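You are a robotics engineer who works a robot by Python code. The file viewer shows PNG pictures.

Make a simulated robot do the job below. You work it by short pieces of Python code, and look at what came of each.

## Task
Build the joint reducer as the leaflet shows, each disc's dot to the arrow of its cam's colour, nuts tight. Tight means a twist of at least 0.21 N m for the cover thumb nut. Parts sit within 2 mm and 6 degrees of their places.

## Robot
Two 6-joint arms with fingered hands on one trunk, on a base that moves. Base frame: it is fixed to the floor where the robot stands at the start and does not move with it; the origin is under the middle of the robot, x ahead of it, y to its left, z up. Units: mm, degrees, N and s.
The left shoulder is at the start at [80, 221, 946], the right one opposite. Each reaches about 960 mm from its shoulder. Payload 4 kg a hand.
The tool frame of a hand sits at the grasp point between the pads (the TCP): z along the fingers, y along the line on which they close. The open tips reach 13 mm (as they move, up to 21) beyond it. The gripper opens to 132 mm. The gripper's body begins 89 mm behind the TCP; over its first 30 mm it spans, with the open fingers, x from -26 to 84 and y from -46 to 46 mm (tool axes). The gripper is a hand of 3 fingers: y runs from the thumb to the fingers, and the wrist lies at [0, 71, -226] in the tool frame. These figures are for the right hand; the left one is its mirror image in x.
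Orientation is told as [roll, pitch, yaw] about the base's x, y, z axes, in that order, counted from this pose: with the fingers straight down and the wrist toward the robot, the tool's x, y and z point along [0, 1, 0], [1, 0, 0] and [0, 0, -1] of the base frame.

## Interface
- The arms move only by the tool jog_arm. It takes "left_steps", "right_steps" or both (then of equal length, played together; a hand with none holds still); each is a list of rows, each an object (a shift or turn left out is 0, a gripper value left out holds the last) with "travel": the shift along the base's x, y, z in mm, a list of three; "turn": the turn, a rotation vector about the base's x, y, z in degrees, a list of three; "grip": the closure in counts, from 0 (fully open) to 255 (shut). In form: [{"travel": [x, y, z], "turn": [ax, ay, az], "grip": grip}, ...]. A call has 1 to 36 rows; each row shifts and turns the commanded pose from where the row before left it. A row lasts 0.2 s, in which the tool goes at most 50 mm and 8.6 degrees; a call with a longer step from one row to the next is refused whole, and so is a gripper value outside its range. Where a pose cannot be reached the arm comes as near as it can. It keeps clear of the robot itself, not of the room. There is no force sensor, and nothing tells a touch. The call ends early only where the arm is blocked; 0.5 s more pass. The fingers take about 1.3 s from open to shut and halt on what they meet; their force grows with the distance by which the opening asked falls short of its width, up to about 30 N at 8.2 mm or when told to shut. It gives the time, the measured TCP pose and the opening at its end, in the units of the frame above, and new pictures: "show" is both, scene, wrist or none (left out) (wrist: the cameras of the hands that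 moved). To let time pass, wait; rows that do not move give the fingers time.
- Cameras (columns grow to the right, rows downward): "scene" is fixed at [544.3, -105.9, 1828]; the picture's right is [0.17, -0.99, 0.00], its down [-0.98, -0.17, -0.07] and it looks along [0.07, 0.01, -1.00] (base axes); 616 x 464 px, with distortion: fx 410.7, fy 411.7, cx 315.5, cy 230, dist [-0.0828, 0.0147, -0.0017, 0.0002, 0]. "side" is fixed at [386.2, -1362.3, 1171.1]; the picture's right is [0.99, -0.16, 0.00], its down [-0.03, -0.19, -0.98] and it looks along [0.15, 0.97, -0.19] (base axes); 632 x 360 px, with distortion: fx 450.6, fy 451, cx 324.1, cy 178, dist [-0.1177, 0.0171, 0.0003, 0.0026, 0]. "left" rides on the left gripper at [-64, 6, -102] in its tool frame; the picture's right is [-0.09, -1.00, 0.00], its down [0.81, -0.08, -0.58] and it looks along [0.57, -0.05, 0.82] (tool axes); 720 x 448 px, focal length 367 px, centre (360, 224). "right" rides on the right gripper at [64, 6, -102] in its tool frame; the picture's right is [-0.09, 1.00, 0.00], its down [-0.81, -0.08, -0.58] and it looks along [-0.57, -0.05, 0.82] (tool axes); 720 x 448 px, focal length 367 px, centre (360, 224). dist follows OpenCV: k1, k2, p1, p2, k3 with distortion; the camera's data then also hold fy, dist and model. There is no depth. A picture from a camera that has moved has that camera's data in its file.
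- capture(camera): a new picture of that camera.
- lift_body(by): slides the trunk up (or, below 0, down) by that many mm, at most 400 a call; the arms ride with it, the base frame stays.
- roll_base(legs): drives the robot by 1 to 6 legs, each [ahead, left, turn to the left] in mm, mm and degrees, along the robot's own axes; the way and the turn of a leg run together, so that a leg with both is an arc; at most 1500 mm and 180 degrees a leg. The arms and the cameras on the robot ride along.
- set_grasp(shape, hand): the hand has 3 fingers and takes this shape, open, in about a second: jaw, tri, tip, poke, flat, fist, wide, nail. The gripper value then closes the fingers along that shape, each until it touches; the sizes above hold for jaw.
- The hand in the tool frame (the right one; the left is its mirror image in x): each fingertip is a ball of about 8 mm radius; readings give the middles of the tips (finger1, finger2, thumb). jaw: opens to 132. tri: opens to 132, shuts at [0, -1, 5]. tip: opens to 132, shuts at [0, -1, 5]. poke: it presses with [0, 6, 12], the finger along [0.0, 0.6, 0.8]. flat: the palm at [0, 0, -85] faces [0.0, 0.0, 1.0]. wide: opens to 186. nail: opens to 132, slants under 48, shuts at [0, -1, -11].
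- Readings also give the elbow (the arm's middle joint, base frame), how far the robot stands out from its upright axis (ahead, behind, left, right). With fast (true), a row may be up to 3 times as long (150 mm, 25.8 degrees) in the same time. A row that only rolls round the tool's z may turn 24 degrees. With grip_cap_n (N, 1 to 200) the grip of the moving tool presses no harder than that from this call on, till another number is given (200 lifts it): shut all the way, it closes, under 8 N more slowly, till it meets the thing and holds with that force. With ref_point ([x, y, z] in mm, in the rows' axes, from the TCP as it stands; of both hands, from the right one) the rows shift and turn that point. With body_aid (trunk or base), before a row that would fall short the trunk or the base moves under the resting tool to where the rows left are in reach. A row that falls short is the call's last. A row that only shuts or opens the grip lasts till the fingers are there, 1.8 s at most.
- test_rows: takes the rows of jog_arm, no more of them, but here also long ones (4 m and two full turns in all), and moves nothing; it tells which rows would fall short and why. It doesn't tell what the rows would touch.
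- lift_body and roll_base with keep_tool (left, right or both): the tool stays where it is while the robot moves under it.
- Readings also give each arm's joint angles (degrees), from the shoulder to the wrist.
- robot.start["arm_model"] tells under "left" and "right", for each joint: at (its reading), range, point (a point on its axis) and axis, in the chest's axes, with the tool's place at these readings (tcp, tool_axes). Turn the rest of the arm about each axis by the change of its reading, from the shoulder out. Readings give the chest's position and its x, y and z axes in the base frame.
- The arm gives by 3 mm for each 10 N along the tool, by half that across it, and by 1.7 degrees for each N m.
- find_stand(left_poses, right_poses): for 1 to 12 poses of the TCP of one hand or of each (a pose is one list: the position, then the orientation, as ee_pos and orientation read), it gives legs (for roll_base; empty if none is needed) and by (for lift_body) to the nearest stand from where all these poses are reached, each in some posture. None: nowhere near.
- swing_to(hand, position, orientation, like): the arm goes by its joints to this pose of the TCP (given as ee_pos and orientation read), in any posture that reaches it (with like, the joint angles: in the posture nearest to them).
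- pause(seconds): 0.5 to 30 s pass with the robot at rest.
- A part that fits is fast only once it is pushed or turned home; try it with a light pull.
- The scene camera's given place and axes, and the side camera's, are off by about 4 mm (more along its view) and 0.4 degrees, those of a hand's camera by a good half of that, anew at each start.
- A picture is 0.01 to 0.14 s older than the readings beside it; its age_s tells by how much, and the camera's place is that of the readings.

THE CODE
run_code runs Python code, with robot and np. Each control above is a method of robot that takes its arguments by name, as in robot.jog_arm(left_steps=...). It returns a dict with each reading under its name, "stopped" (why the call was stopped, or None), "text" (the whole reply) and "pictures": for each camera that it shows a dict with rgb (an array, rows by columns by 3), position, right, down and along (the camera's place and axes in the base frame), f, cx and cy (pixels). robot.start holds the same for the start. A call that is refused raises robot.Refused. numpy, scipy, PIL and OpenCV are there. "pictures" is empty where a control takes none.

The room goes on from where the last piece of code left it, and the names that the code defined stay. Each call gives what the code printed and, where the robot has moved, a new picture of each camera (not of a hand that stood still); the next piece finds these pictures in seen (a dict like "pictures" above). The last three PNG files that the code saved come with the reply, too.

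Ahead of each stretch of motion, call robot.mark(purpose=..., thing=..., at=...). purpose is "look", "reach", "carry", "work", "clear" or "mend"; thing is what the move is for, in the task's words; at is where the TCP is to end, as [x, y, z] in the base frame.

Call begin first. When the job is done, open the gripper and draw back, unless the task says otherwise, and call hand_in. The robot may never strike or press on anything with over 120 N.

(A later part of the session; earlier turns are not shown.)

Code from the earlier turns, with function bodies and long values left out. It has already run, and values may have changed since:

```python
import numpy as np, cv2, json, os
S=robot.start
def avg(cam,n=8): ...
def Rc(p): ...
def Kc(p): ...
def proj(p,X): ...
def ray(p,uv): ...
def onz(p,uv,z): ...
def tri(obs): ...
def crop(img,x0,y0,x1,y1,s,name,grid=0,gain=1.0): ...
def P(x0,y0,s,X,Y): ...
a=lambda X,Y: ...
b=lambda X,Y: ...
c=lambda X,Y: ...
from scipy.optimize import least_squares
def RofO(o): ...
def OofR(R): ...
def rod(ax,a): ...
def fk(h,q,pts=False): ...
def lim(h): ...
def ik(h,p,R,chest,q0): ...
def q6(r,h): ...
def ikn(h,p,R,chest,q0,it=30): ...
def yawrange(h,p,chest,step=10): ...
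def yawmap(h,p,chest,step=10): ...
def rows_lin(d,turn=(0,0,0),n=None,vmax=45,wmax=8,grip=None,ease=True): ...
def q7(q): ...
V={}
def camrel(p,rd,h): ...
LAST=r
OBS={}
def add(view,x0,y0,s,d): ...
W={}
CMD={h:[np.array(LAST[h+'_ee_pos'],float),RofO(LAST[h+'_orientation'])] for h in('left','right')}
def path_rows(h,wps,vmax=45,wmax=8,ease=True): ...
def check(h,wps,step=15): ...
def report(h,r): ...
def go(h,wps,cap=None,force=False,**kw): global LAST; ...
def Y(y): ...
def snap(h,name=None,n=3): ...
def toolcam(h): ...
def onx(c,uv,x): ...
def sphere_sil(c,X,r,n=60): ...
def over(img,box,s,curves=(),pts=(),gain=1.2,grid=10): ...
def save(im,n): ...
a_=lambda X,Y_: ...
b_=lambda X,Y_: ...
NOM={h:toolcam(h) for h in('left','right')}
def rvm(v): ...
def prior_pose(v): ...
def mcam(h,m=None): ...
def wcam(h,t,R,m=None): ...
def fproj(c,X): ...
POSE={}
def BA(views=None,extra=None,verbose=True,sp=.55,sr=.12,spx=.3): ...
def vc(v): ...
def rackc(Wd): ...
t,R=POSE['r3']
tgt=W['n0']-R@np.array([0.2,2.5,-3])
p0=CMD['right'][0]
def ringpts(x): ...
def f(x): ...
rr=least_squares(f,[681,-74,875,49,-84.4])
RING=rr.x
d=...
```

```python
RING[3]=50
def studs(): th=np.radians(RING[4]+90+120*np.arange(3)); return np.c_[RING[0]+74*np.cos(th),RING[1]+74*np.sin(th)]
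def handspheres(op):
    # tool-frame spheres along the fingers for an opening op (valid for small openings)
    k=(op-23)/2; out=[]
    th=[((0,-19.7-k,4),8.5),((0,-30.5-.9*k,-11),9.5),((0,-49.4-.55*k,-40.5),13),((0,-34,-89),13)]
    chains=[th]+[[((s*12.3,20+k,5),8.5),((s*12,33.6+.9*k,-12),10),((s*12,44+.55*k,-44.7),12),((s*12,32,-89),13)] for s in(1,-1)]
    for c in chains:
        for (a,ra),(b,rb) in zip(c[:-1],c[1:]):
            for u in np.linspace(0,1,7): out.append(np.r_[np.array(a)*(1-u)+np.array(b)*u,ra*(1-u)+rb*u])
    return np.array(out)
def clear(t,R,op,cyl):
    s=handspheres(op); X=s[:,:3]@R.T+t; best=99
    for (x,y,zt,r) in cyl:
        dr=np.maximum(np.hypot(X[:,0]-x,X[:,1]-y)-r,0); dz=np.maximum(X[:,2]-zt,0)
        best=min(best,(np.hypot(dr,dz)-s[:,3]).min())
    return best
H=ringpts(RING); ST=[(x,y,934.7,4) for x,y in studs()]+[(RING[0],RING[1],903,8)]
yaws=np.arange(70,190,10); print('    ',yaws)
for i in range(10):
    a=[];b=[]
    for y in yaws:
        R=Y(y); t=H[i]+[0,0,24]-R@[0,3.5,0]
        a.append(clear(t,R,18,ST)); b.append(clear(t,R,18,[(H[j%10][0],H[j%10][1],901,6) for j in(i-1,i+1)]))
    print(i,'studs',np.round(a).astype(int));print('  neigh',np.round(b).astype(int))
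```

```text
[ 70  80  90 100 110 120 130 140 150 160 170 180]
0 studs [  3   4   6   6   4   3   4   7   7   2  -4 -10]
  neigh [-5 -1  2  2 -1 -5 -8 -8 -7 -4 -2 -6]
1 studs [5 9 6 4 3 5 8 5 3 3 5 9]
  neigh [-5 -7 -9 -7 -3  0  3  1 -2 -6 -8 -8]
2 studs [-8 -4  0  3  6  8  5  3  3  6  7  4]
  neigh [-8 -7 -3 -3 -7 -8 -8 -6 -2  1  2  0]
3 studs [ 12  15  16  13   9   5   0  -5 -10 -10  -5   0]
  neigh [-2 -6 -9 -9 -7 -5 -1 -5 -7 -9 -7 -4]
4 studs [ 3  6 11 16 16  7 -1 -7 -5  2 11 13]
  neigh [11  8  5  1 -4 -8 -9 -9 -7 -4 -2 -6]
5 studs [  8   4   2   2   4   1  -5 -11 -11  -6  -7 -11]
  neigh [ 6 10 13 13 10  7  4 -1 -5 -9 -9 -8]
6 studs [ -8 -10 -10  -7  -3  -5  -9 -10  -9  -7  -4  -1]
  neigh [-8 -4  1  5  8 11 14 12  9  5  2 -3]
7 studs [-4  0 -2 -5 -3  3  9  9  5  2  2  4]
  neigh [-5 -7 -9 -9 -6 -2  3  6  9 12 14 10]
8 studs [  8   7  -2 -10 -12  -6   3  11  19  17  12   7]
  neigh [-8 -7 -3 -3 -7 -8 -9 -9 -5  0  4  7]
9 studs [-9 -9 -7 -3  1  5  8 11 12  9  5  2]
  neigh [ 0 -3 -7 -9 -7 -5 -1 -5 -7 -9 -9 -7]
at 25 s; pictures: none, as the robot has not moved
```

```python
yaws=np.r_[70:190:10,200:310:10]; print('      ',' '.join('%4d'%y for y in yaws))
for i in range(10):
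    a=[];b=[];c_=[]
    for y in yaws:
        R=Y(y); t=H[i]+[0,0,24]-R@[0,3.5,0]
        cl=lambda cy:min(clear(t,R,18,cy),clear(t,R,2,cy))
        a.append(cl(ST)); b.append(cl([(H[(i-1)%10][0],H[(i-1)%10][1],901,6)])); c_.append(cl([(H[(i+1)%10][0],H[(i+1)%10][1],901,6)]))
    for nm,x in(('%d stud'%i,a),('  prev',b),('  next',c_)): print(nm,' '.join('%4d'%round(v) for v in x))
```

```text
70   80   90  100  110  120  130  140  150  160  170  180  200  210  220  230  240  250  260  270  280  290  300
0 stud    3    4    6    6    4    3    4    7    6    1   -4  -10   -7   -6  -11  -11   -5    0    4    2    2    4    8
  prev    6    5    3    1   -1   -5   -8   -8   -7   -4   -2   -6   -8   -6   -3    0    2    4    6    7   10   11    8
  next   -5   -1    1    3    5    6    8   11   10    6    2   -3   -9   -9   -6   -1    4    7   11   10    8    6    4
1 stud    5    9    6    4    3    5    8    5    3    3    5    9   11    2   -5   -7   -2    7   16   16   11    7    3
  prev    7   11   10    8    6    4    2    0   -2   -6   -8   -8   -2   -4   -7   -8   -8   -5   -1    1    3    5    6
  next   -5   -7   -9   -7   -3    0    2    4    5    7    9   12    5    0   -5   -8   -9   -8   -4    1    5    9   11
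2 stud   -9   -5   -1    2    5    6    5    3    3    6    7    4   -6  -11  -11   -7   -1    4    8   12   12   10    8
  prev   -8   -4    1    5    9   11    9    7    5    4    2   -1   -7   -9   -7   -5   -1   -5   -7   -9   -7   -3    0
  next   -8   -7   -3   -3   -7   -8   -8   -6   -2    1    3    4    8   10   10    7    3   -2   -6   -9   -9   -6   -2
3 stud    8   10   12   12    8    4   -1   -6  -11  -11   -6   -1    7    6    4    3    5    6    5    2   -1   -5   -9
  prev   -2   -6   -9   -9   -6   -2    3    7   10   10    8    6    3    1   -2   -5   -8   -8   -7   -3   -3   -7   -8
  next    0   -3   -7   -9   -7   -5   -1   -5   -7   -9   -7   -4    2    3    5    7    9   11    9    5    1   -4   -8
4 stud    3    6   11   16   16    7   -1   -7   -5    2   11   13    6    3    3    5    8    5    3    4    6    9    5
  prev   11    9    5    1   -4   -8   -9   -9   -5    0    4    8    9    7    5    4    2    0   -3   -7   -9   -7   -5
  next    6    5    3    1   -1   -5   -8   -8   -7   -4   -2   -6   -8   -6   -3    0    2    4    6    7   10   11    8
5 stud    8    4    2    2    4    0   -5  -11  -11   -6   -7  -11   -4    1    6    8    5    3    4    6    6    4    3
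  prev    4    6    7   10   11    8    4   -1   -5   -9   -9   -7    2    6   10   11    8    6    5    3    1   -1   -5
  next    7   11   10    8    6    4    2    0   -2   -6   -8   -8   -2   -4   -7   -8   -8   -5   -1    1    3    5    6
6 stud   -9  -10  -11   -8   -4   -6  -10  -11  -10   -8   -5   -2    1    3    5    7    7    4    0   -4   -8  -10  -10
  prev   -5   -1    1    3    5    6    8   11   10    6    2   -3   -9   -9   -6   -1    4    7   11   10    8    6    4
  next   -8   -4    1    5    9   11    9    7    5    4    2   -1   -7   -9   -7   -5   -1   -5   -7   -9   -7   -3    0
7 stud   -4    0   -2   -5   -3    3    9    9    5    2    2    4   12   17   18   11    3   -5  -12  -10   -2    6    8
  prev   -5   -7   -9   -7   -3    0    2    4    5    7    9   12    5    0   -5   -8   -9   -8   -4    1    5    9   11
  next   -2   -6   -9   -9   -6   -2    3    7   10   10    8    6    3    1   -2   -5   -8   -8   -7   -3   -3   -7   -8
8 stud    8    6   -2  -10  -12   -6    2   10   18   17   12    7    2    2    5    9    9    3   -3   -5   -2    0   -4
  prev   -8   -7   -3   -3   -7   -8   -8   -6   -2    1    3    4    8   10   10    7    3   -2   -6   -9   -9   -6   -2
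  next   11    9    5    1   -4   -8   -9   -9   -5    0    4    8    9    7    5    4    2    0   -3   -7   -9   -7   -5
9 stud  -10  -10   -8   -4    0    4    7    7    5    3    1   -1   -4   -7  -10  -11  -10   -6   -4   -8  -11  -10   -9
  prev    0   -3   -7   -9   -7   -5   -1   -5   -7   -9   -7   -4    2    3    5    7    9   11    9    5    1   -4   -8
  next    4    6    7   10   11    8    4   -1   -5   -9   -9   -7    2    6   10   11    8    6    5    3    1   -1   -5
at 25 s; pictures: none, as the robot has not moved
```

```python
BIAS=np.array([-2.2,-0.2,1.3])   # true - commanded
R=Y(97); tp=H[3]-R@[0,3.8,0]-BIAS; p0=CMD['right'][0]
robot.mark(purpose='carry',thing='ring pin 1',at=[float(tp[0]),float(tp[1]),898])
r=go('right',[(p0+[0,0,18],None,None,9),(p0+[8,20,60],None,None),([690,-200,957],Y(105),None),([tp[0],tp[1],957],R,None),([tp[0],tp[1],925],R,None,20)])
snap('right','r6')
save(over(V['r6']['rgb'],(290,110,450,270),7),'a.png')
```

```text
right t 28.1 stopped None pos [729.7, -57.3, 926.5] ori [0.2, 0.0, 96.9] d [-0.5 -1.5  1.5] [-0.02  0.2  -0.1 ] open 0.0 tips [[11.8, 3.8, 3.3], [-11.7, 5.6, 3.9], [-0.1, -2.9, 2.3]]
at 28 s; pictures: scene, right, side, a.png
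```

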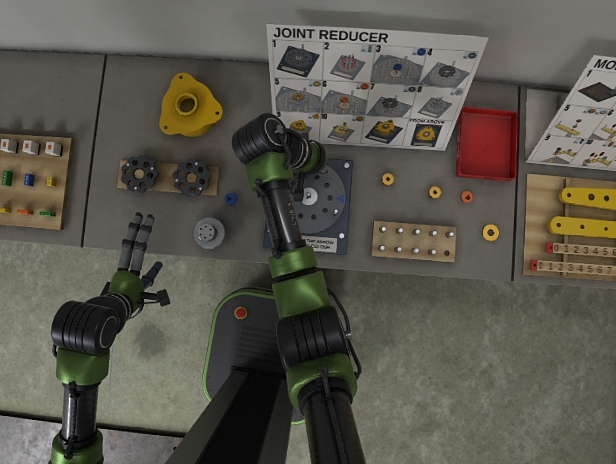

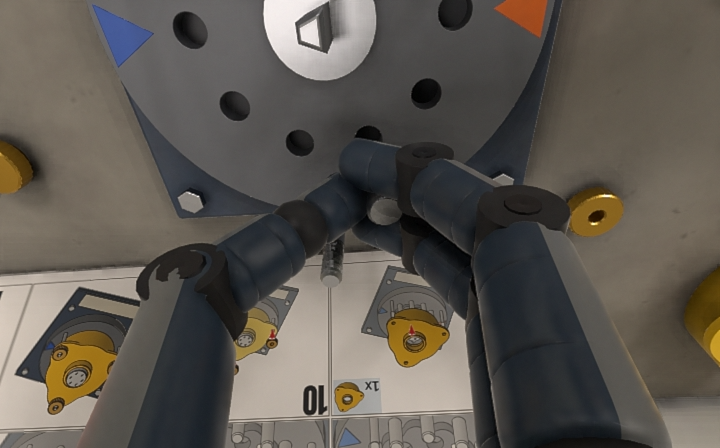

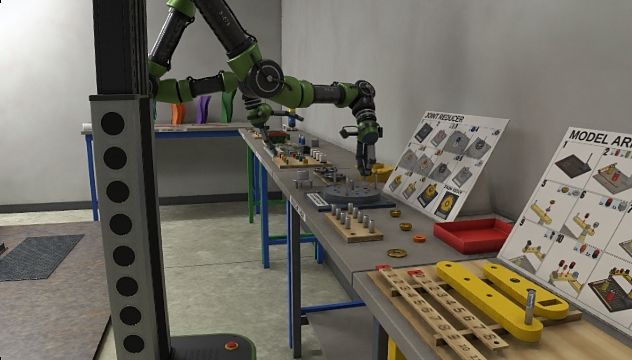

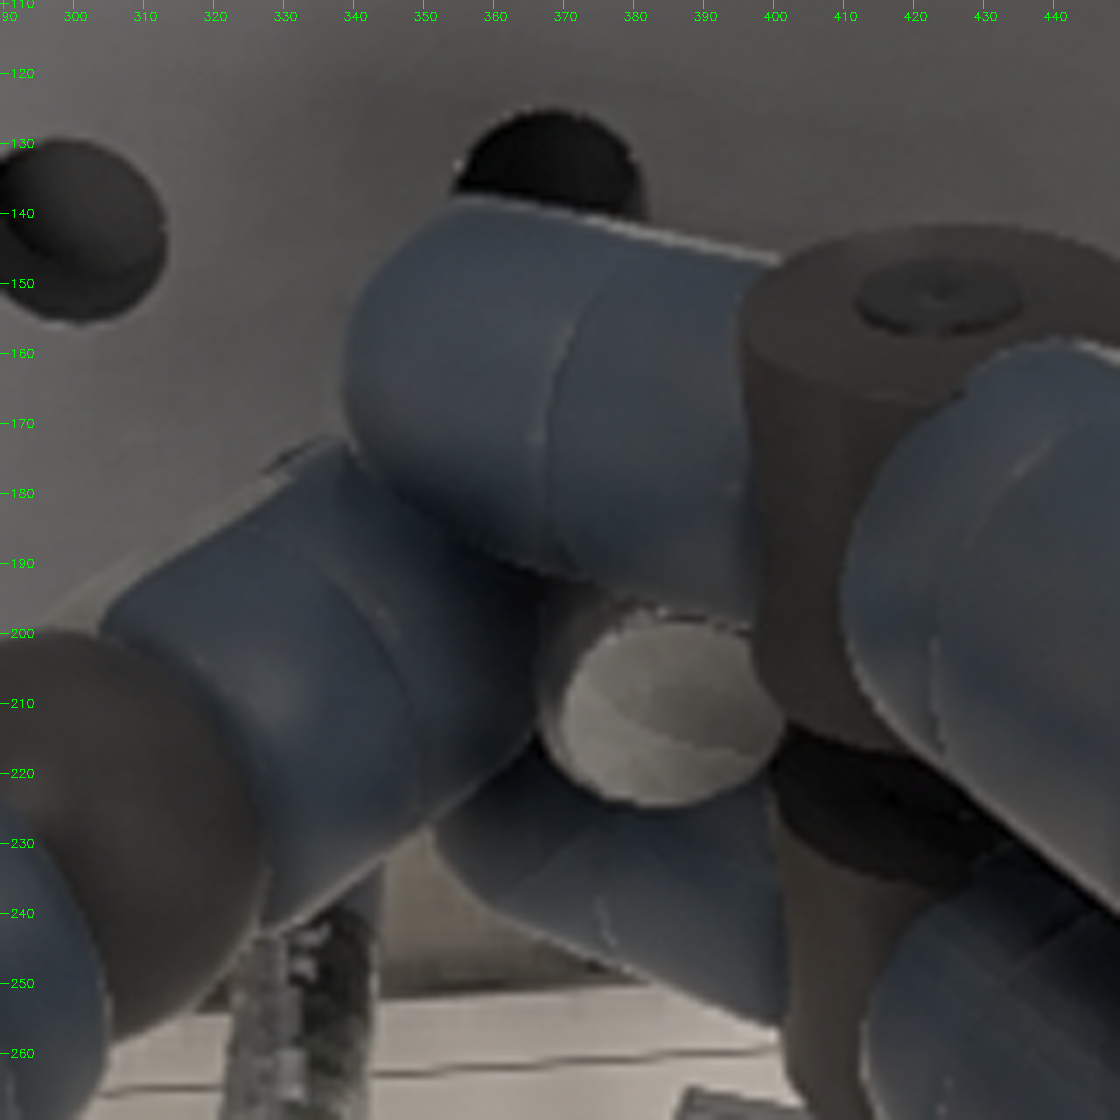

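```python
sd=avg('side',8); save(over(sd['rgb'],(340,135,395,205),16,gain=1.5,grid=5),'a.png')
im=V['r6']['rgb']; save(over(im,(320,120,420,250),9,gain=2.2),'b.png')
sc=avg('scene',4); save(over(sc['rgb'],(360,210,470,270),10,gain=1.2),'c.png')
```

```text
at 28 s; pictures: a.png, b.png, c.png
```

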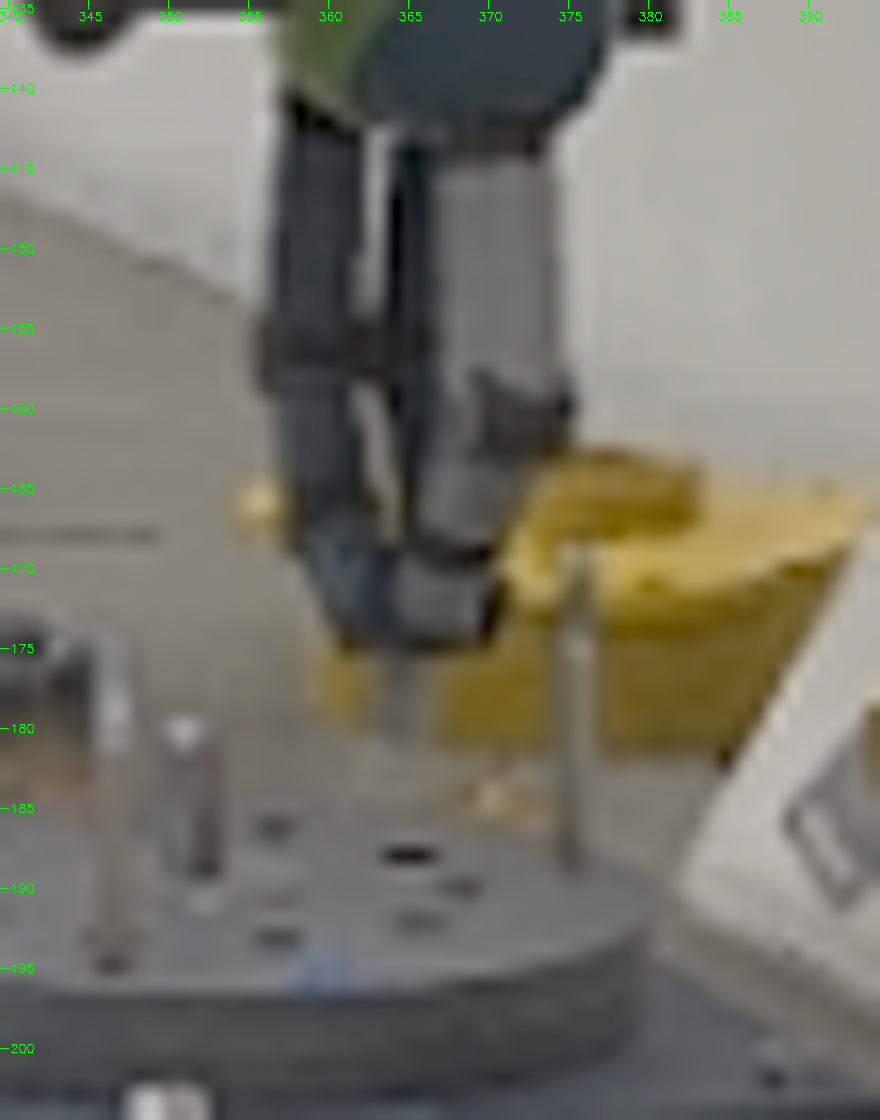

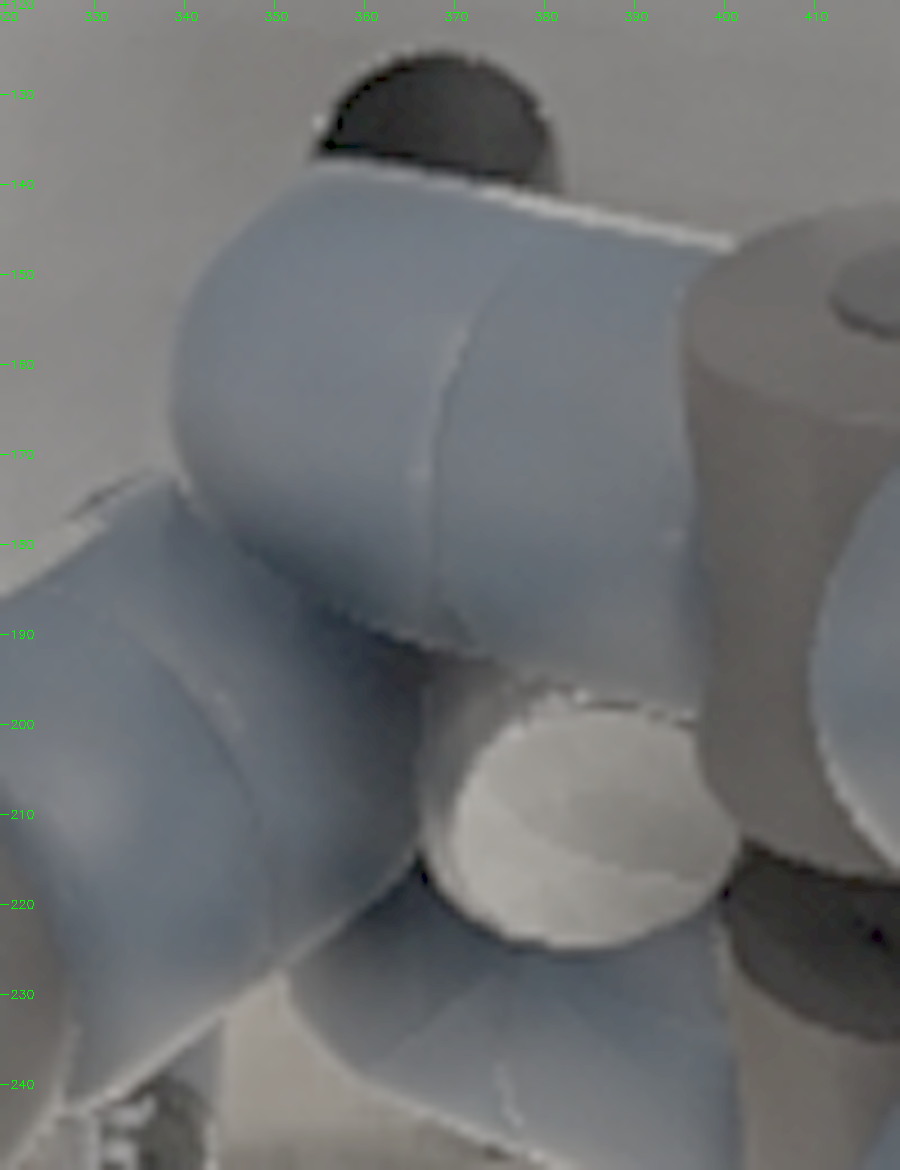

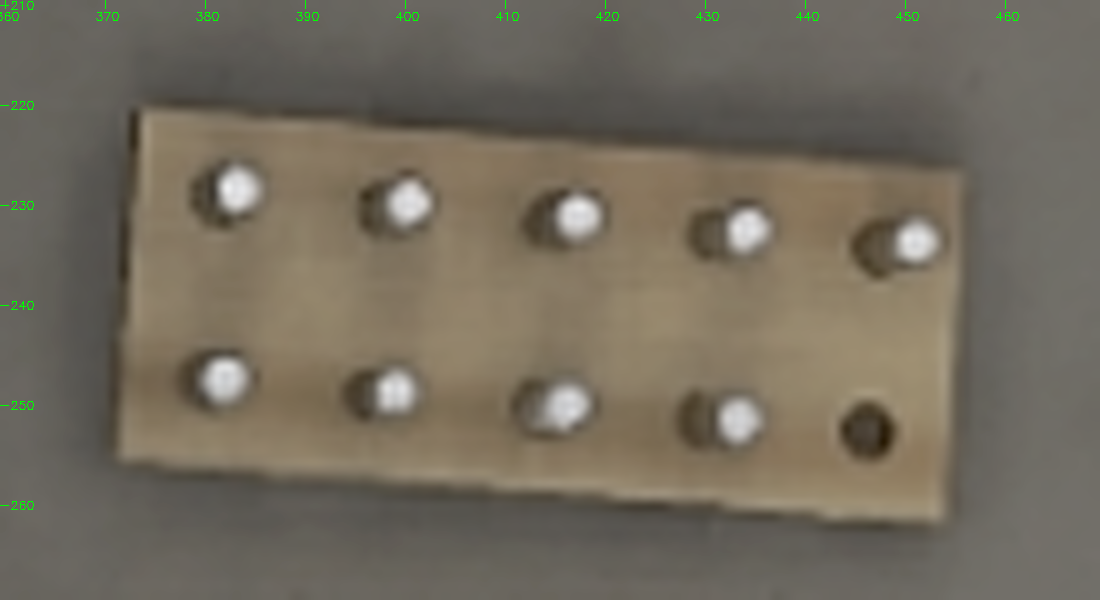

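```python
def Ry(a): return rvm([0,a,0])
az=118; Rm=Y(az-180-90)@Ry(33)
cam_t=np.array([RING[0]+278*np.cos(np.radians(az)),RING[1]+278*np.sin(np.radians(az)),992])
tm=cam_t-Rm@NOM['left']['position']; print(tm.round(),OofR(Rm).round())
ch=np.array(LAST['chest position']); q0=q6(LAST,'left')
for s in ([0,0,90,-20,-70,-140],[0,0,90,20,-70,-170],[0,0,90,-60,-70,-100]):
    q1,e,mg=ikn('left',tm,Rm,ch,s,80); print(q1.round(),e,mg)
q1,e,mg=ikn('left',tm,Rm,ch,[0,0,90,-20,-70,-140],80)
for k in np.linspace(0,1,9):
    T,A,PP=fk('left',q0+(q1-q0)*k,True); T=T+ch
    tips=np.array(S['left_fingertips'])@A.T+T
    print(T.round(),(PP[4]+ch).round(),tips.round().tolist(),(T+A@NOM['left']['position']).round())
c=wcam('left',tm,Rm); print(fproj(c,H).round(),fproj(c,H+[0,0,55]).round())
```

```text
[607.  80. 941.] [  33.    0. -152.]
[ -14.  -16.  111.   -9.  -46. -122.] 0.0016442719564572202 36.170797092679564
[ -14.  -16.  111.   -9.  -46. -122.] 0.021407110309660037 36.16804738834384
[ -14.  -16.  111.   -9.  -46. -122.] 4.4419477547831536e-05 36.170856773531426
[ 511.  222. 1014.] [ 374.  221. 1207.] [[560.0, 210.0, 1070.0], [559.0, 234.0, 1070.0], [469.0, 223.0, 952.0]] [ 433.  158. 1080.]
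[ 536.  193. 1012.] [ 388.  216. 1195.] [[575.0, 162.0, 1070.0], [581.0, 186.0, 1072.0], [502.0, 210.0, 948.0]] [ 438.  149. 1067.]
[ 554.  163. 1008.] [ 403.  210. 1184.] [[578.0, 118.0, 1065.0], [590.0, 139.0, 1070.0], [532.0, 196.0, 945.0]] [ 444.  144. 1052.]
[ 566.  136. 1002.] [ 417.  203. 1173.] [[572.0, 80.0, 1053.0], [588.0, 96.0, 1061.0], [559.0, 181.0, 943.0]] [ 451.  144. 1036.]
[573. 114. 993.] [ 431.  196. 1163.] [[560.0, 52.0, 1035.0], [578.0, 62.0, 1047.0], [584.0, 166.0, 940.0]] [ 461.  147. 1021.]
[579.  97. 981.] [ 446.  187. 1154.] [[546.0, 35.0, 1011.0], [566.0, 38.0, 1025.0], [607.0, 152.0, 938.0]] [ 476.  154. 1008.]
[585.  86. 967.] [ 460.  177. 1145.] [[536.0, 31.0, 984.0], [554.0, 26.0, 999.0], [629.0, 138.0, 937.0]] [497. 162. 997.]
[594.  81. 953.] [ 474.  167. 1137.] [[532.0, 37.0, 956.0], [547.0, 25.0, 971.0], [652.0, 125.0, 936.0]] [522. 169. 992.]
[607.  80. 941.] [ 487.  156. 1130.] [[537.0, 52.0, 930.0], [548.0, 35.0, 944.0], [674.0, 112.0, 938.0]] [551. 174. 992.]
[[318. 232.]
 [351. 235.]
 [381. 232.]
 [400. 221.]
 [398. 205.]
 [370. 191.]
 [326. 186.]
 [291. 193.]
 [279. 208.]
 [291. 222.]] [[313. 290.]
 [347. 293.]
 [379. 292.]
 [399. 286.]
 [397. 276.]
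 [366. 266.]
 [319. 262.]
 [281. 265.]
 [269. 274.]
 [283. 284.]]
at 28 s; pictures: none, as the robot has not moved
```

```python
CMD['left']=[np.array([513.,219.8,1011.5]),RofO([0.35,-52.4,-0.35])]
def jpath(h,q1,pend,Rend,n):
    q0=q6(LAST,h); ch=np.array(LAST['chest position']); out=[]
    for k in np.linspace(0,1,n+1)[1:-1]:
        T,A=fk(h,q0+(q1-q0)*k); U,_,Vt=np.linalg.svd(A); out.append((T+ch,U@Vt,None))
    return out+[(np.array(pend,float),Rend,None)]
wps=jpath('left',q1,tm,Rm,22)
print(len(path_rows('left',wps)[0]))
robot.mark(purpose='look',thing='ring pin 1',at=[607,80,941])
r=go('left',wps)
snap('left','l3',6)
save(over(V['l3']['rgb'],(240,150,460,330),6,gain=1.5),'a.png')
```

```text
22
left t 33.6 stopped None pos [605.9, 80.6, 942.1] ori [32.8, -0.1, -152.2] d [-1.2  0.4  1.3] [ 0.13  0.18 -0.2 ] open 131.9 tips [[-12.3, 74.8, 5.0], [11.7, 73.8, 4.3], [1.1, -74.6, 4.0]]
at 34 s; pictures: scene, left, side, a.png
```

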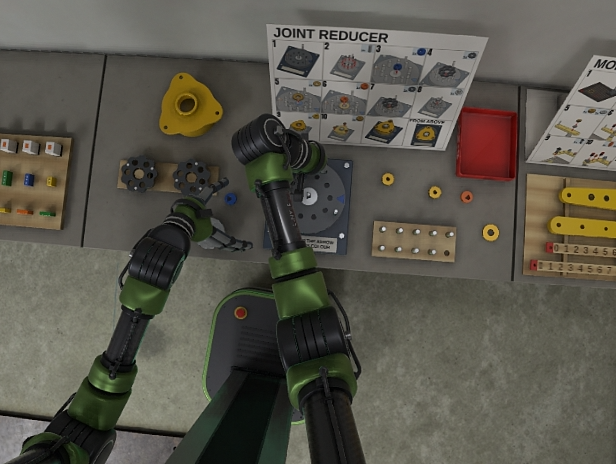

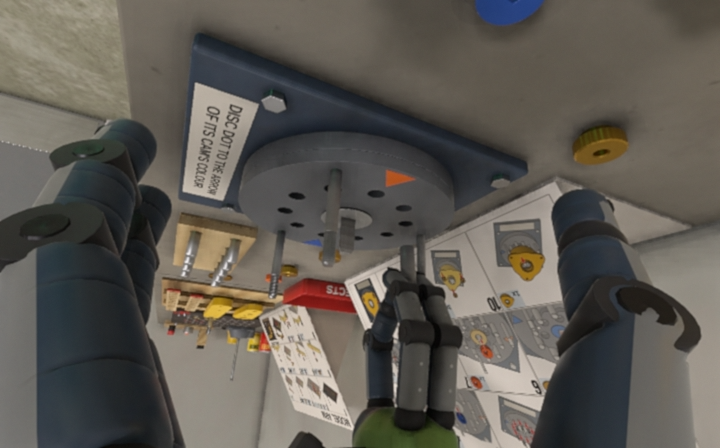

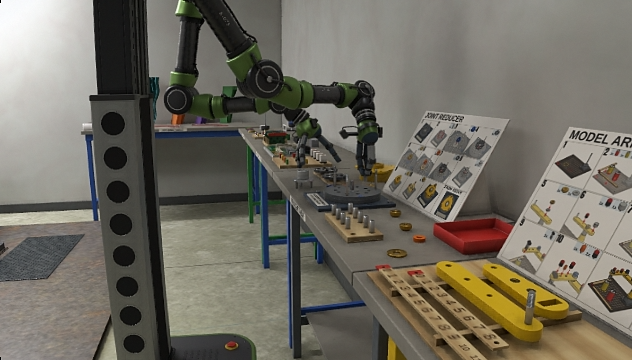

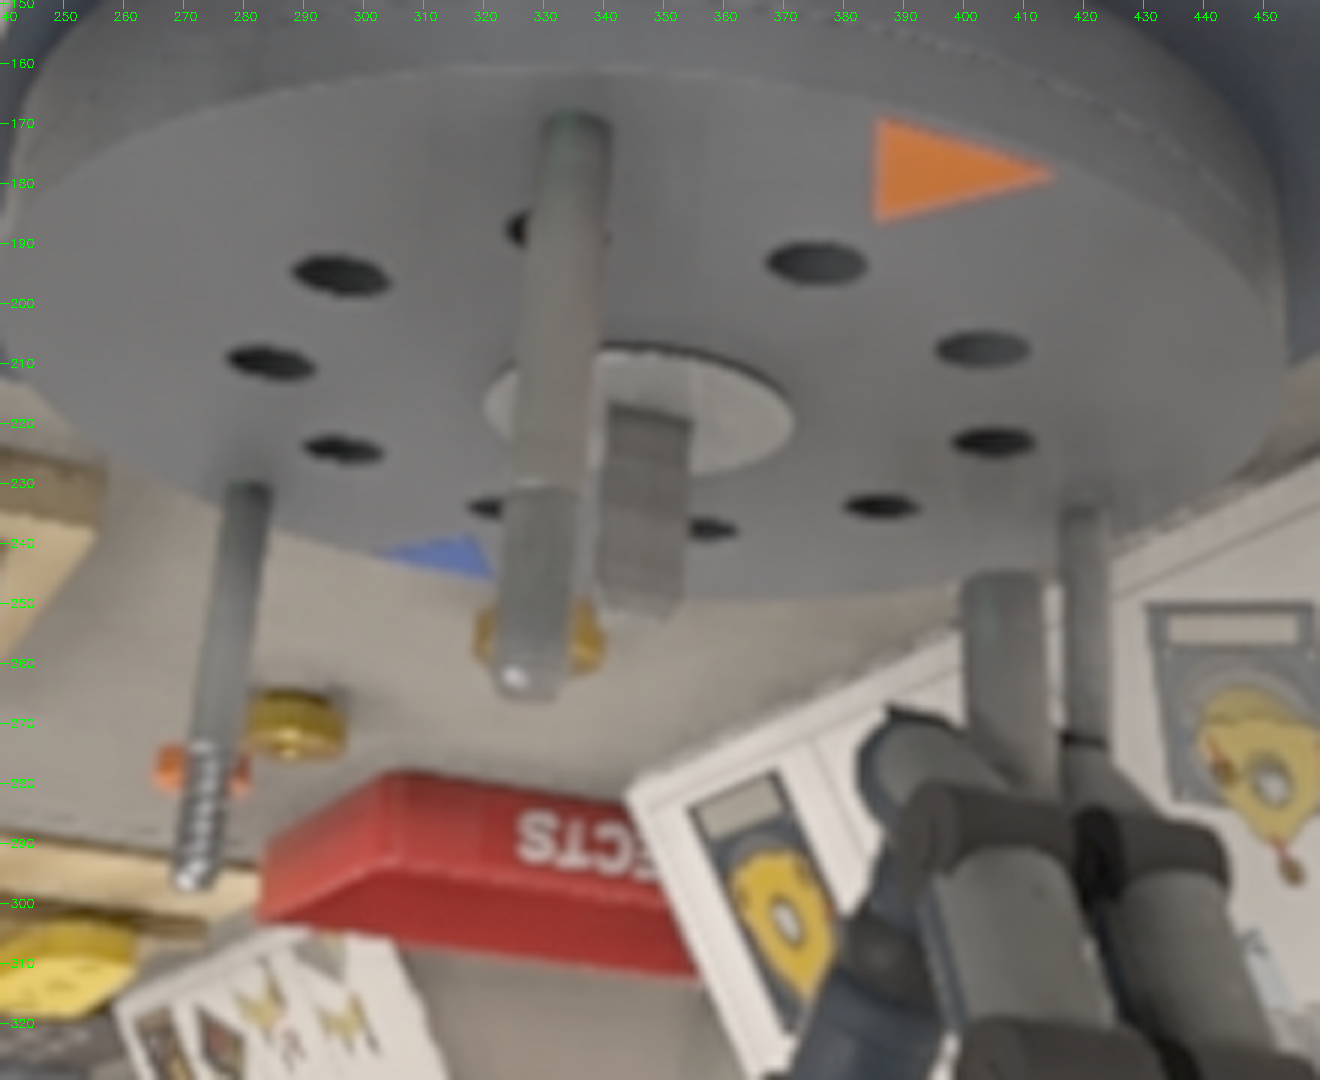

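```python
from scipy.ndimage import map_coordinates, gaussian_filter, gaussian_filter1d
def gray(im): return im.astype(float)@[.3,.5,.2]
def circ(c,r,n=36,a0=0,a1=360):
    t=np.radians(np.linspace(a0,a1,n,endpoint=(a1-a0<360))); return np.c_[c[0]+r*np.cos(t),c[1]+r*np.sin(t),np.full(n,c[2])]
def findedge(g,p,nv,rng,pol):
    s=np.arange(-rng,rng+.01,.25); tv=np.c_[-nv[:,1],nv[:,0]]; pr=0
    for k in(-.7,0,.7):
        q=p[:,None,:]+s[None,:,None]*nv[:,None,:]+k*tv[:,None,:]
        pr=pr+map_coordinates(g,[q[...,1],q[...,0]],order=1,mode='nearest')/3
    d=gaussian_filter1d(pr,2.8,axis=1,order=1,mode='nearest')*4
    d=np.abs(d) if pol==0 else d*pol
    i=np.argmax(d[:,1:-1],1)+1; n=np.arange(len(p)); a,b,c=d[n,i-1],d[n,i],d[n,i+1]
    den=a-2*b+c; off=s[i]+.25*np.where(den<0,.5*(a-c)/np.where(den<0,den,-1),0).clip(-1,1)
    ok=(b>=a)&(b>=c)&(p[:,0]>3)&(p[:,0]<g.shape[1]-4)&(p[:,1]>3)&(p[:,1]<g.shape[0]-4)
    return off,np.where(ok,b,0)
def normals(uv,closed=True):
    t=np.roll(uv,-1,0)-np.roll(uv,1,0) if closed else np.gradient(uv,axis=0)
    n=np.c_[t[:,1],-t[:,0]]; n/=np.linalg.norm(n,axis=1)[:,None]+1e-9
    if ((uv-uv.mean(0))*n).sum()<0: n=-n
    return n
def fitmodel(g,curves,x0,sig,rngs=(6,3,2),thr=3,fs=.35):
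    """curves(x)-> list of (uv, polarity, closed); x0 prior with sigma sig"""
    x=np.array(x0,float); x0=x.copy(); sig=np.array(sig,float)
    for rng in rngs:
        E=[]
        for cu in curves(x):
            uv,pol,cl=cu[:3]; gg=cu[3] if len(cu)>3 else g
            n=normals(uv,cl) if not isinstance(cl,np.ndarray) else cl
            off,st=findedge(gg,uv,n,rng,pol); E.append((uv+off[:,None]*n,n,st>thr))
        def f(x):
            r=[((cu[0]-e)*n).sum(1)[ok] for cu,(e,n,ok) in zip(curves(x),E)]
            return np.concatenate(r)
        fsc=max(fs,rng/5); 
        def F(x):
            r=f(x); r=np.sign(r)*fsc*np.sqrt(np.log1p((r/fsc)**2)); return np.r_[r/.5,(x-x0)/sig]
        x=least_squares(F,x,x_scale=sig).x
    r=f(x); pts=np.concatenate([e[ok] for e,n,ok in E])
    return x,dict(n=len(r),inl=int((np.abs(r)<.6).sum()),rms=float(np.sqrt(np.mean(r[np.abs(r)<.6]**2))),pts=pts[np.abs(r)<.6])
RH=6.4
def locate(v,holes,extra=(),t0=None,rngs=(8,4,2),sig=(2,2,2,.3,.3,.3),rim=True,show=None):
    p=V[v];h=p['hand'];t,R=prior_pose(p) if t0 is None else t0; g=gray(p['rgb']); H=ringpts(RING)
    def cam(x): return wcam(h,t+x[:3],rvm(x[3:6])@R)
    def curves(x):
        c=cam(x); cu=[(fproj(c,circ(H[i],x[6],28)),1,True) for i in holes]
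        for X,pol,cl in extra: cu.append((fproj(c,X),pol,cl))
        return cu
    x,info=fitmodel(g,curves,[0,0,0,0,0,0,RH],list(sig)+[.5],rngs)
    POSE[v]=(t+x[:3],rvm(x[3:6])@R); print(v,'dpose',x.round(2),{k:info[k] for k in('n','inl','rms')})
    if show: save(over(p['rgb'],show[1],show[2],[np.r_[c[0],c[0][:1]] for c in curves(x)],gain=1.5),show[0])
    return x
locate('r6',[0,1,2,3,4,5],show=('a.png',(150,0,490,170),4))
locate('l3',[2,3,4,5,7,8,9],sig=(4,4,4,.4,.4,.4),show=('b.png',(260,170,440,260),8))
```

```text
r6 dpose [-1.25 -0.6   0.96  0.06  0.14 -0.05  6.3 ] {'n': 144, 'inl': 143, 'rms': 0.1689859663264112}
l3 dpose [-1.39 -1.38 -2.62 -0.01  0.04 -0.31  5.75] {'n': 196, 'inl': 196, 'rms': 0.1350911803693789}
at 34 s; pictures: a.png, b.png
```

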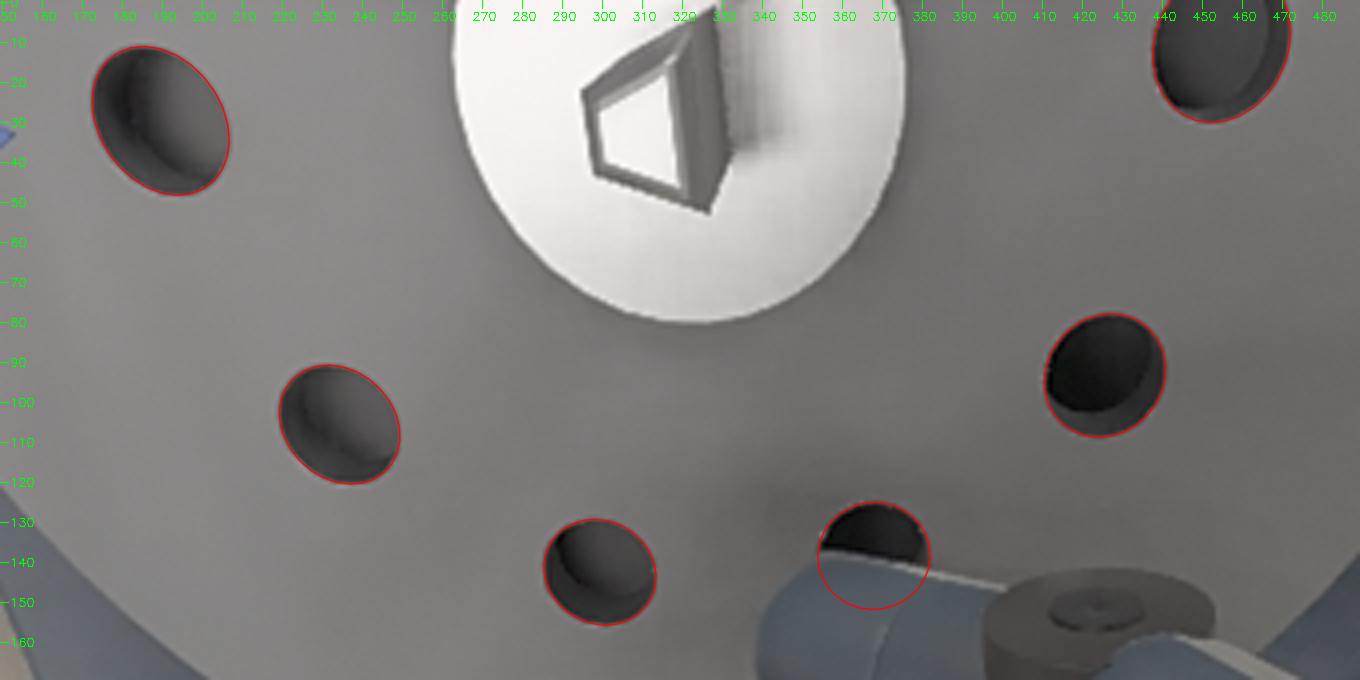

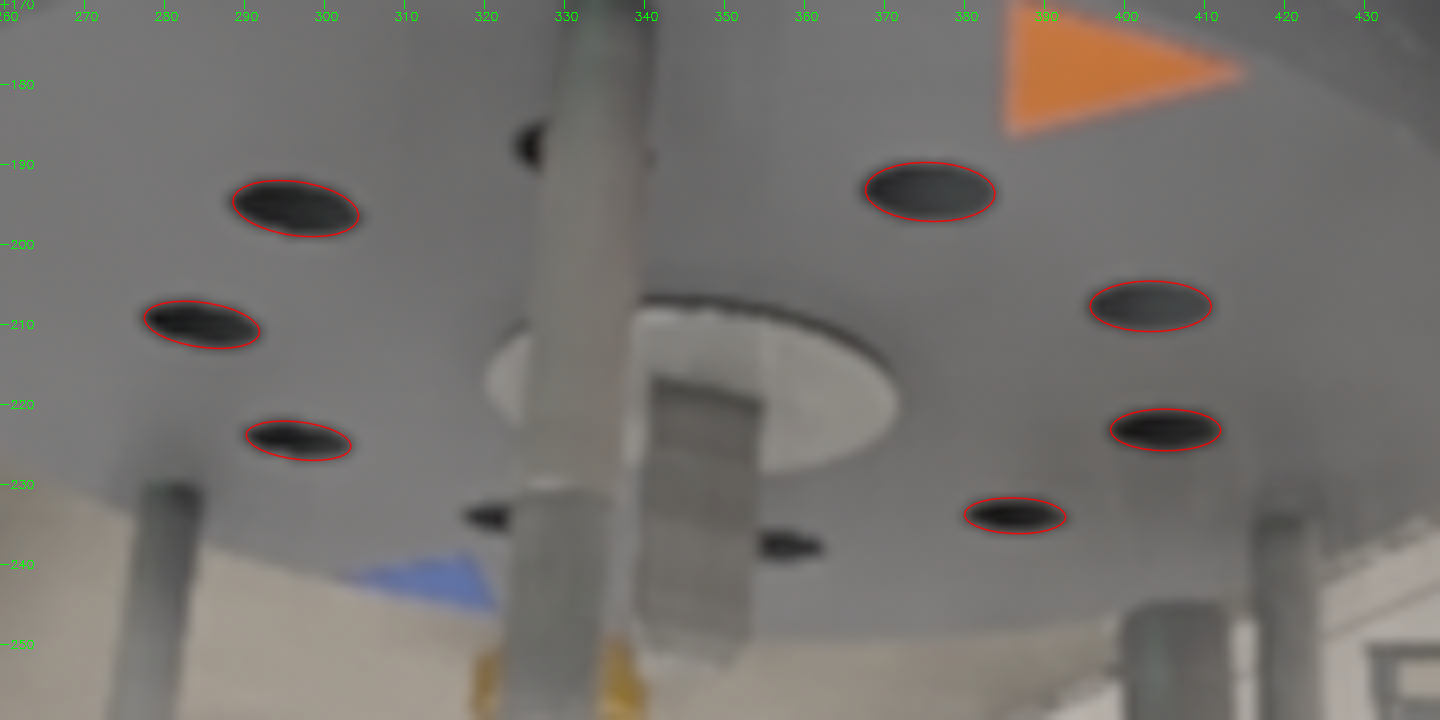

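```python
def axis(tx,ty): a=np.array([np.tan(np.radians(tx)),np.tan(np.radians(ty)),-1.]); return a/np.linalg.norm(a)   # top -> bottom
def circ3(c,a,r,ang,ref):
    u=ref-a*(ref@a);u/=np.linalg.norm(u);w=np.cross(a,u);t=np.radians(ang); return c+r*(np.cos(t)[:,None]*u+np.sin(t)[:,None]*w)
def cylsil(c,top,a,r,s0,s1,n=10):
    out=[]
    for sg in(1,-1):
        pts=[]
        for s in np.linspace(s0,s1,n):
            X=top+a*s; d=np.array(c['position'])-X; d=d-a*(d@a); L=np.linalg.norm(d); d/=L; w=np.cross(a,d)
            pts.append(X+r*(d*r/L+sg*w*np.sqrt(1-(r/L)**2)))
        uv=fproj(c,np.array(pts)); ax=fproj(c,np.array([top+a*s for s in np.linspace(s0,s1,n)]))
        t=uv[-1]-uv[0];nn=np.array([t[1],-t[0]]);nn/=np.linalg.norm(nn)
        if nn@(uv-ax).mean(0)<0: nn=-nn
        out.append((uv,np.tile(nn,(n,1))))
    return out
def arcn(c,X,cen):
    uv=fproj(c,X);t=np.gradient(uv,axis=0);n=np.c_[t[:,1],-t[:,0]];n/=np.linalg.norm(n,axis=1)[:,None]
    if ((uv-fproj(c,cen))*n).sum()<0:n=-n
    return uv,n
# pin top geometry from the standing pin (r4): flat-face radius and position in the tool frame
def topface(v,uv0,z0=-3,rf=None,sigz=3,arc=(-170,170)):
    h=V[v]['hand'];c=mcam(h);g=gray(V[v]['rgb']); r_=ray(c,uv0)[0]; X0=c['position']+r_*(z0-c['position'][2])/r_[2]
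    def curves(x):
        a=np.array([np.tan(np.radians(x[3])),np.tan(np.radians(x[4])),1]);a/=np.linalg.norm(a)
        uv,n=arcn(c,circ3(x[:3],a,x[5],np.linspace(arc[0],arc[1],40),np.array([-1.,0,0])),x[:3]); return [(uv,-1,n)]
    x,info=fitmodel(g,curves,np.r_[X0,0,0,5.1 if rf is None else rf],[3,3,sigz,6,6,.5 if rf is None else .01],(3,2,1.5),thr=2)
    print(v,x.round(2),info['n'],info['inl'],round(info['rms'],2)); return x,curves(x)
ims=[]
for v,uv in(('r4',(365.5,211)),('r5',(369.5,211)),('r6',(385.3,211.3))):
    x,cu=topface(v,uv,sigz=.01,arc=(-125,125)); ims.append(over(V[v]['rgb'],(int(uv[0])-25,185,int(uv[0])+25,235),9,[cu[0][0]],gain=1.5))
save(np.hstack(ims),'a.png')
t,R=POSE['r6']; top0=t+R@x[:3]; print('top',top0.round(2),'hole',H[3].round(2))
cl=vc('l3'); gl=gray(V['l3']['rgb'])
for L in (34,36,38,40):
    def curves(x):
        a=axis(x[0],x[1]); cu=[(uv,0,n) for uv,n in cylsil(cl,top0,a,x[2],L-17,L-2)]
        b=top0+a*(L-.5); uv,n=arcn(cl,circ3(b,a,5.5,np.linspace(-45,45,9),cl['position']-b),b+0*a); cu.append((uv,0,n)); return cu
    xx,info=fitmodel(gl,curves,[0,0,6],[10,10,.3],(6,3,2),thr=1.5)
    b=top0+axis(*xx[:2])*L; print(L,xx.round(2),info['inl'],info['n'],round(info['rms'],2),'bottom-hole',(b-H[3]).round(2))
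    if L==36: save(over(V['l3']['rgb'],(385,215,430,290),14,[c[0] for c in curves(xx)],gain=1.5),'b.png')
```

```text
r4 [-1.8   3.31 -3.    2.4  -6.55  5.13] 40 35 0.25
r5 [-2.02  4.47 -3.   -3.3   1.16  5.17] 40 38 0.21
r6 [-3.6   9.22 -3.   14.92  1.38  5.38] 40 37 0.25
top [730.33 -47.74 929.57] hole [727.56 -52.26 872.91]
34 [-10.65   4.04   6.51] 15 29 0.32 bottom-hole [-3.51  6.87 23.32]
36 [-4.53 -3.15  6.59] 24 29 0.29 bottom-hole [-0.08  2.55 20.82]
38 [  2.14 -10.92   6.67] 24 29 0.29 bottom-hole [ 4.16 -2.68 19.37]
40 [  6.24 -15.49   6.74] 24 29 0.29 bottom-hole [ 6.95 -6.11 18.32]
at 34 s; pictures: a.png, b.png
```

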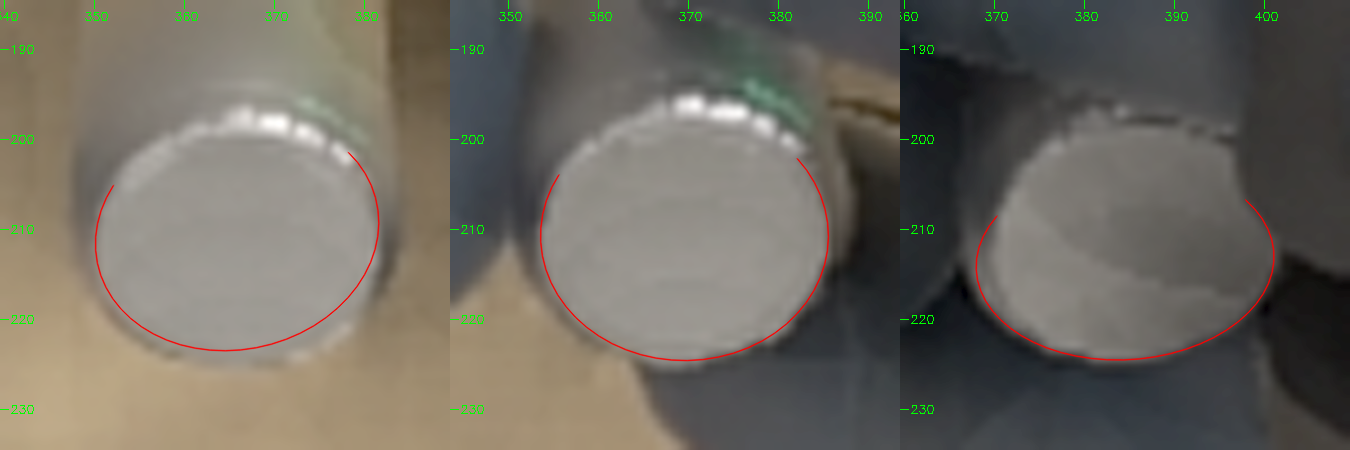

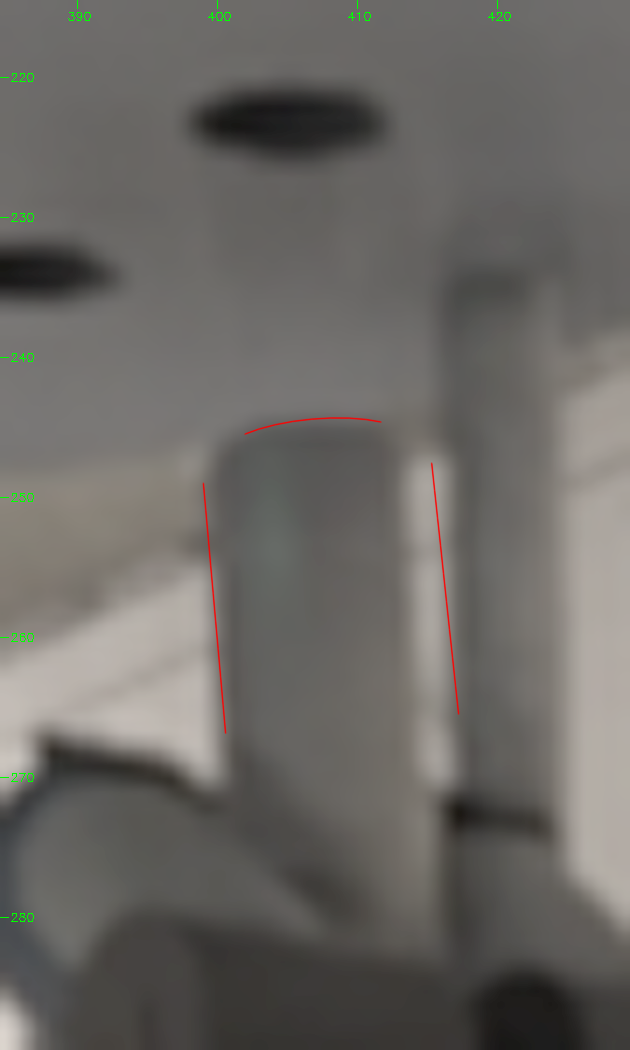

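```python
def tile(v,pts,r=14,s=8,gain=1.3):
    im=V[v]['rgb']; out=[]
    for k,q in pts.items():
        x,y=int(round(q[0])),int(round(q[1])); x=min(max(x,r),720-r); y=min(max(y,r),448-r)
        t=over(im,(x-r,y-r,x+r,y+r),s,pts=[q],gain=gain,grid=5); cv2.putText(t,k,(100,2*r*s-8),0,.6,(255,255,0),1); out.append(t)
    while len(out)%6: out.append(np.zeros_like(out[0]))
    return np.vstack([np.hstack(out[i:i+6]) for i in range(0,len(out),6)])
POSE['r4']=prior_pose(V['r4'])
def pinfit(v,k,rf=5.1):
    g=gray(V[v]['rgb']);c=vc(v)
    def curves(x):
        X=W[k]+[x[0],x[1],0]; uv,n=arcn(c,circ3(X,np.array([0,0,1.]),x[2],np.linspace(-130,130,30),X-c['position']),X); return [(uv,-1,n)]
    x,info=fitmodel(g,curves,[0,0,rf],[2,2,.2],(4,2,1.5),thr=2); return fproj(c,W[k]+[x[0],x[1],0])[0],info
pts={k:fproj(vc('r4'),W[k])[0] for k in('n0','f0','f1','n3','f4','c0','nutB','spot')}
save(tile('r4',pts,r=16,s=7),'a.png'); print({k:q.round(1) for k,q in pts.items()})
```

```text
{'n0': array([363.9, 209.8]), 'f0': array([324.6, 300.6]), 'f1': array([419.5, 323.6]), 'n3': array([658.9, 298. ]), 'f4': array([653.1, 379.9]), 'c0': array([329.3,  99.4]), 'nutB': array([340. , 388.4]), 'spot': array([441.5,  67.4])}
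at 34 s; pictures: a.png
```

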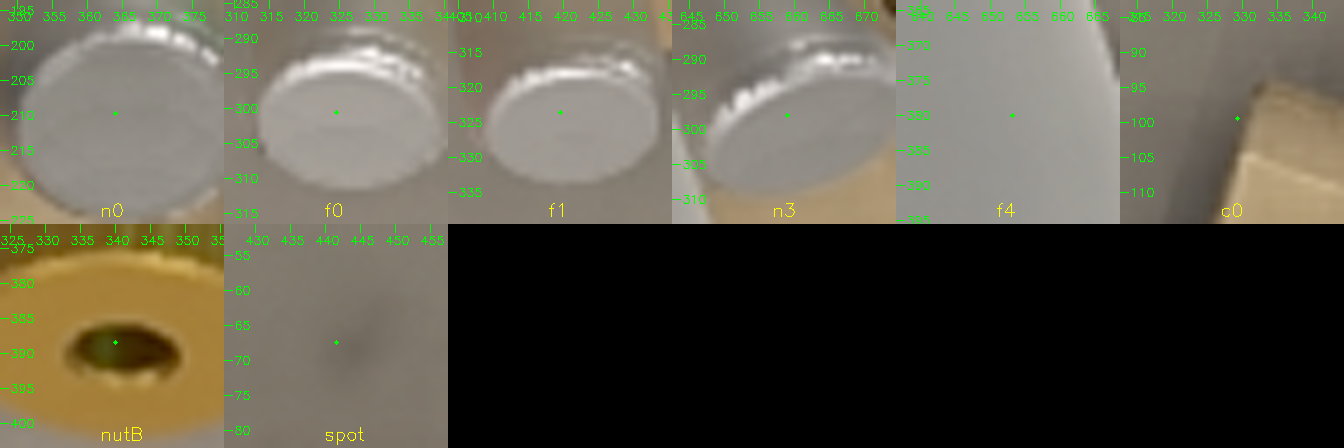

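```python
for k,q in {'n0':(365.5,211.0),'f0':(326.7,302.7),'f1':(421.3,325.0),'n3':(660.7,299.6),'nutB':(341.2,390.0),'spot':(443.7,68)}.items(): OBS[k]['r4']=q
def addholes(v,hs):
    H=ringpts(RING)
    for i in hs: OBS.setdefault(f'h{i}',{})[v]=tuple(fproj(vc(v),H[i])[0])
addholes('r6',[0,1,2,3,4,5]); addholes('l3',[2,3,4,5,7,8,9])
def fitring(Wd):
    ks=[i for i in range(10) if f'h{i}' in Wd]; X=np.array([Wd[f'h{i}'] for i in ks])
    z=X[:,0]+1j*X[:,1]; e=np.exp(1j*np.radians(36*np.array(ks))); A=np.c_[np.ones(len(ks)),e]
    s=np.linalg.lstsq(A,z,rcond=None)[0]; ph=np.angle(s[1]); c=(z-50*e*np.exp(1j*ph)).mean()
    return np.array([c.real,c.imag,X[:,2].mean(),50,np.degrees(ph)]),ks,X
def cons(Wd):
    x,ks,X=fitring(Wd); return np.r_[rackc(Wd),(ringpts(x)[ks]-X).ravel()/.03]
BA(extra=cons); RING=fitring(W)[0]; H=ringpts(RING); print(RING.round(2),W['n0'].round(2))
t,R=POSE['r4']; print('n0 in tool r4',(R.T@(W['n0']-t)).round(2))
```

```text
right [-0.61  2.3  -1.21  0.11 -0.01  0.12] +- [0.96 0.41 1.45 0.1  0.09 0.1 ]
left [-0.76  0.75  1.71 -0.12 -0.06  0.17] +- [1.1  1.33 1.44 0.17 0.17 0.16]
l3 rms 0.04 [-0.03 -0.04 -0.11  0.    0.   -0.04]  vs cmd [-1.4 -0.   1.4] [ 0.14  0.13 -0.25]
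r0 rms 0.12 [ 0.02  0.65  0.22  0.03 -0.07  0.02] 
r1 rms 0.14 [ 0.25 -0.41  0.38 -0.02 -0.03 -0.07] 
r2 rms 0.13 [-0.21  0.33 -0.    0.03 -0.04  0.03] 
r3 rms 0.09 [ 0.19 -0.02 -0.36 -0.02  0.04  0.02]  vs cmd [-2.4  0.3  2.1] [0.05 0.06 0.25]
r4 rms 0.15 [ 0.06 -0.63 -0.42 -0.    0.06 -0.03]  vs cmd [-2.9 -0.9  0.4] [0.04 0.12 0.2 ]
r6 rms 0.02 [-0.27  0.11  0.28 -0.    0.02 -0.01]  vs cmd [-1.4 -0.8  0.9] [-0.07  0.15 -0.06]
[682.29 -71.31 873.29  50.   -84.85] [ 606.06 -420.45  881.78]
n0 in tool r4 [-0.48  3.27 -5.73]
at 34 s; pictures: none, as the robot has not moved
```

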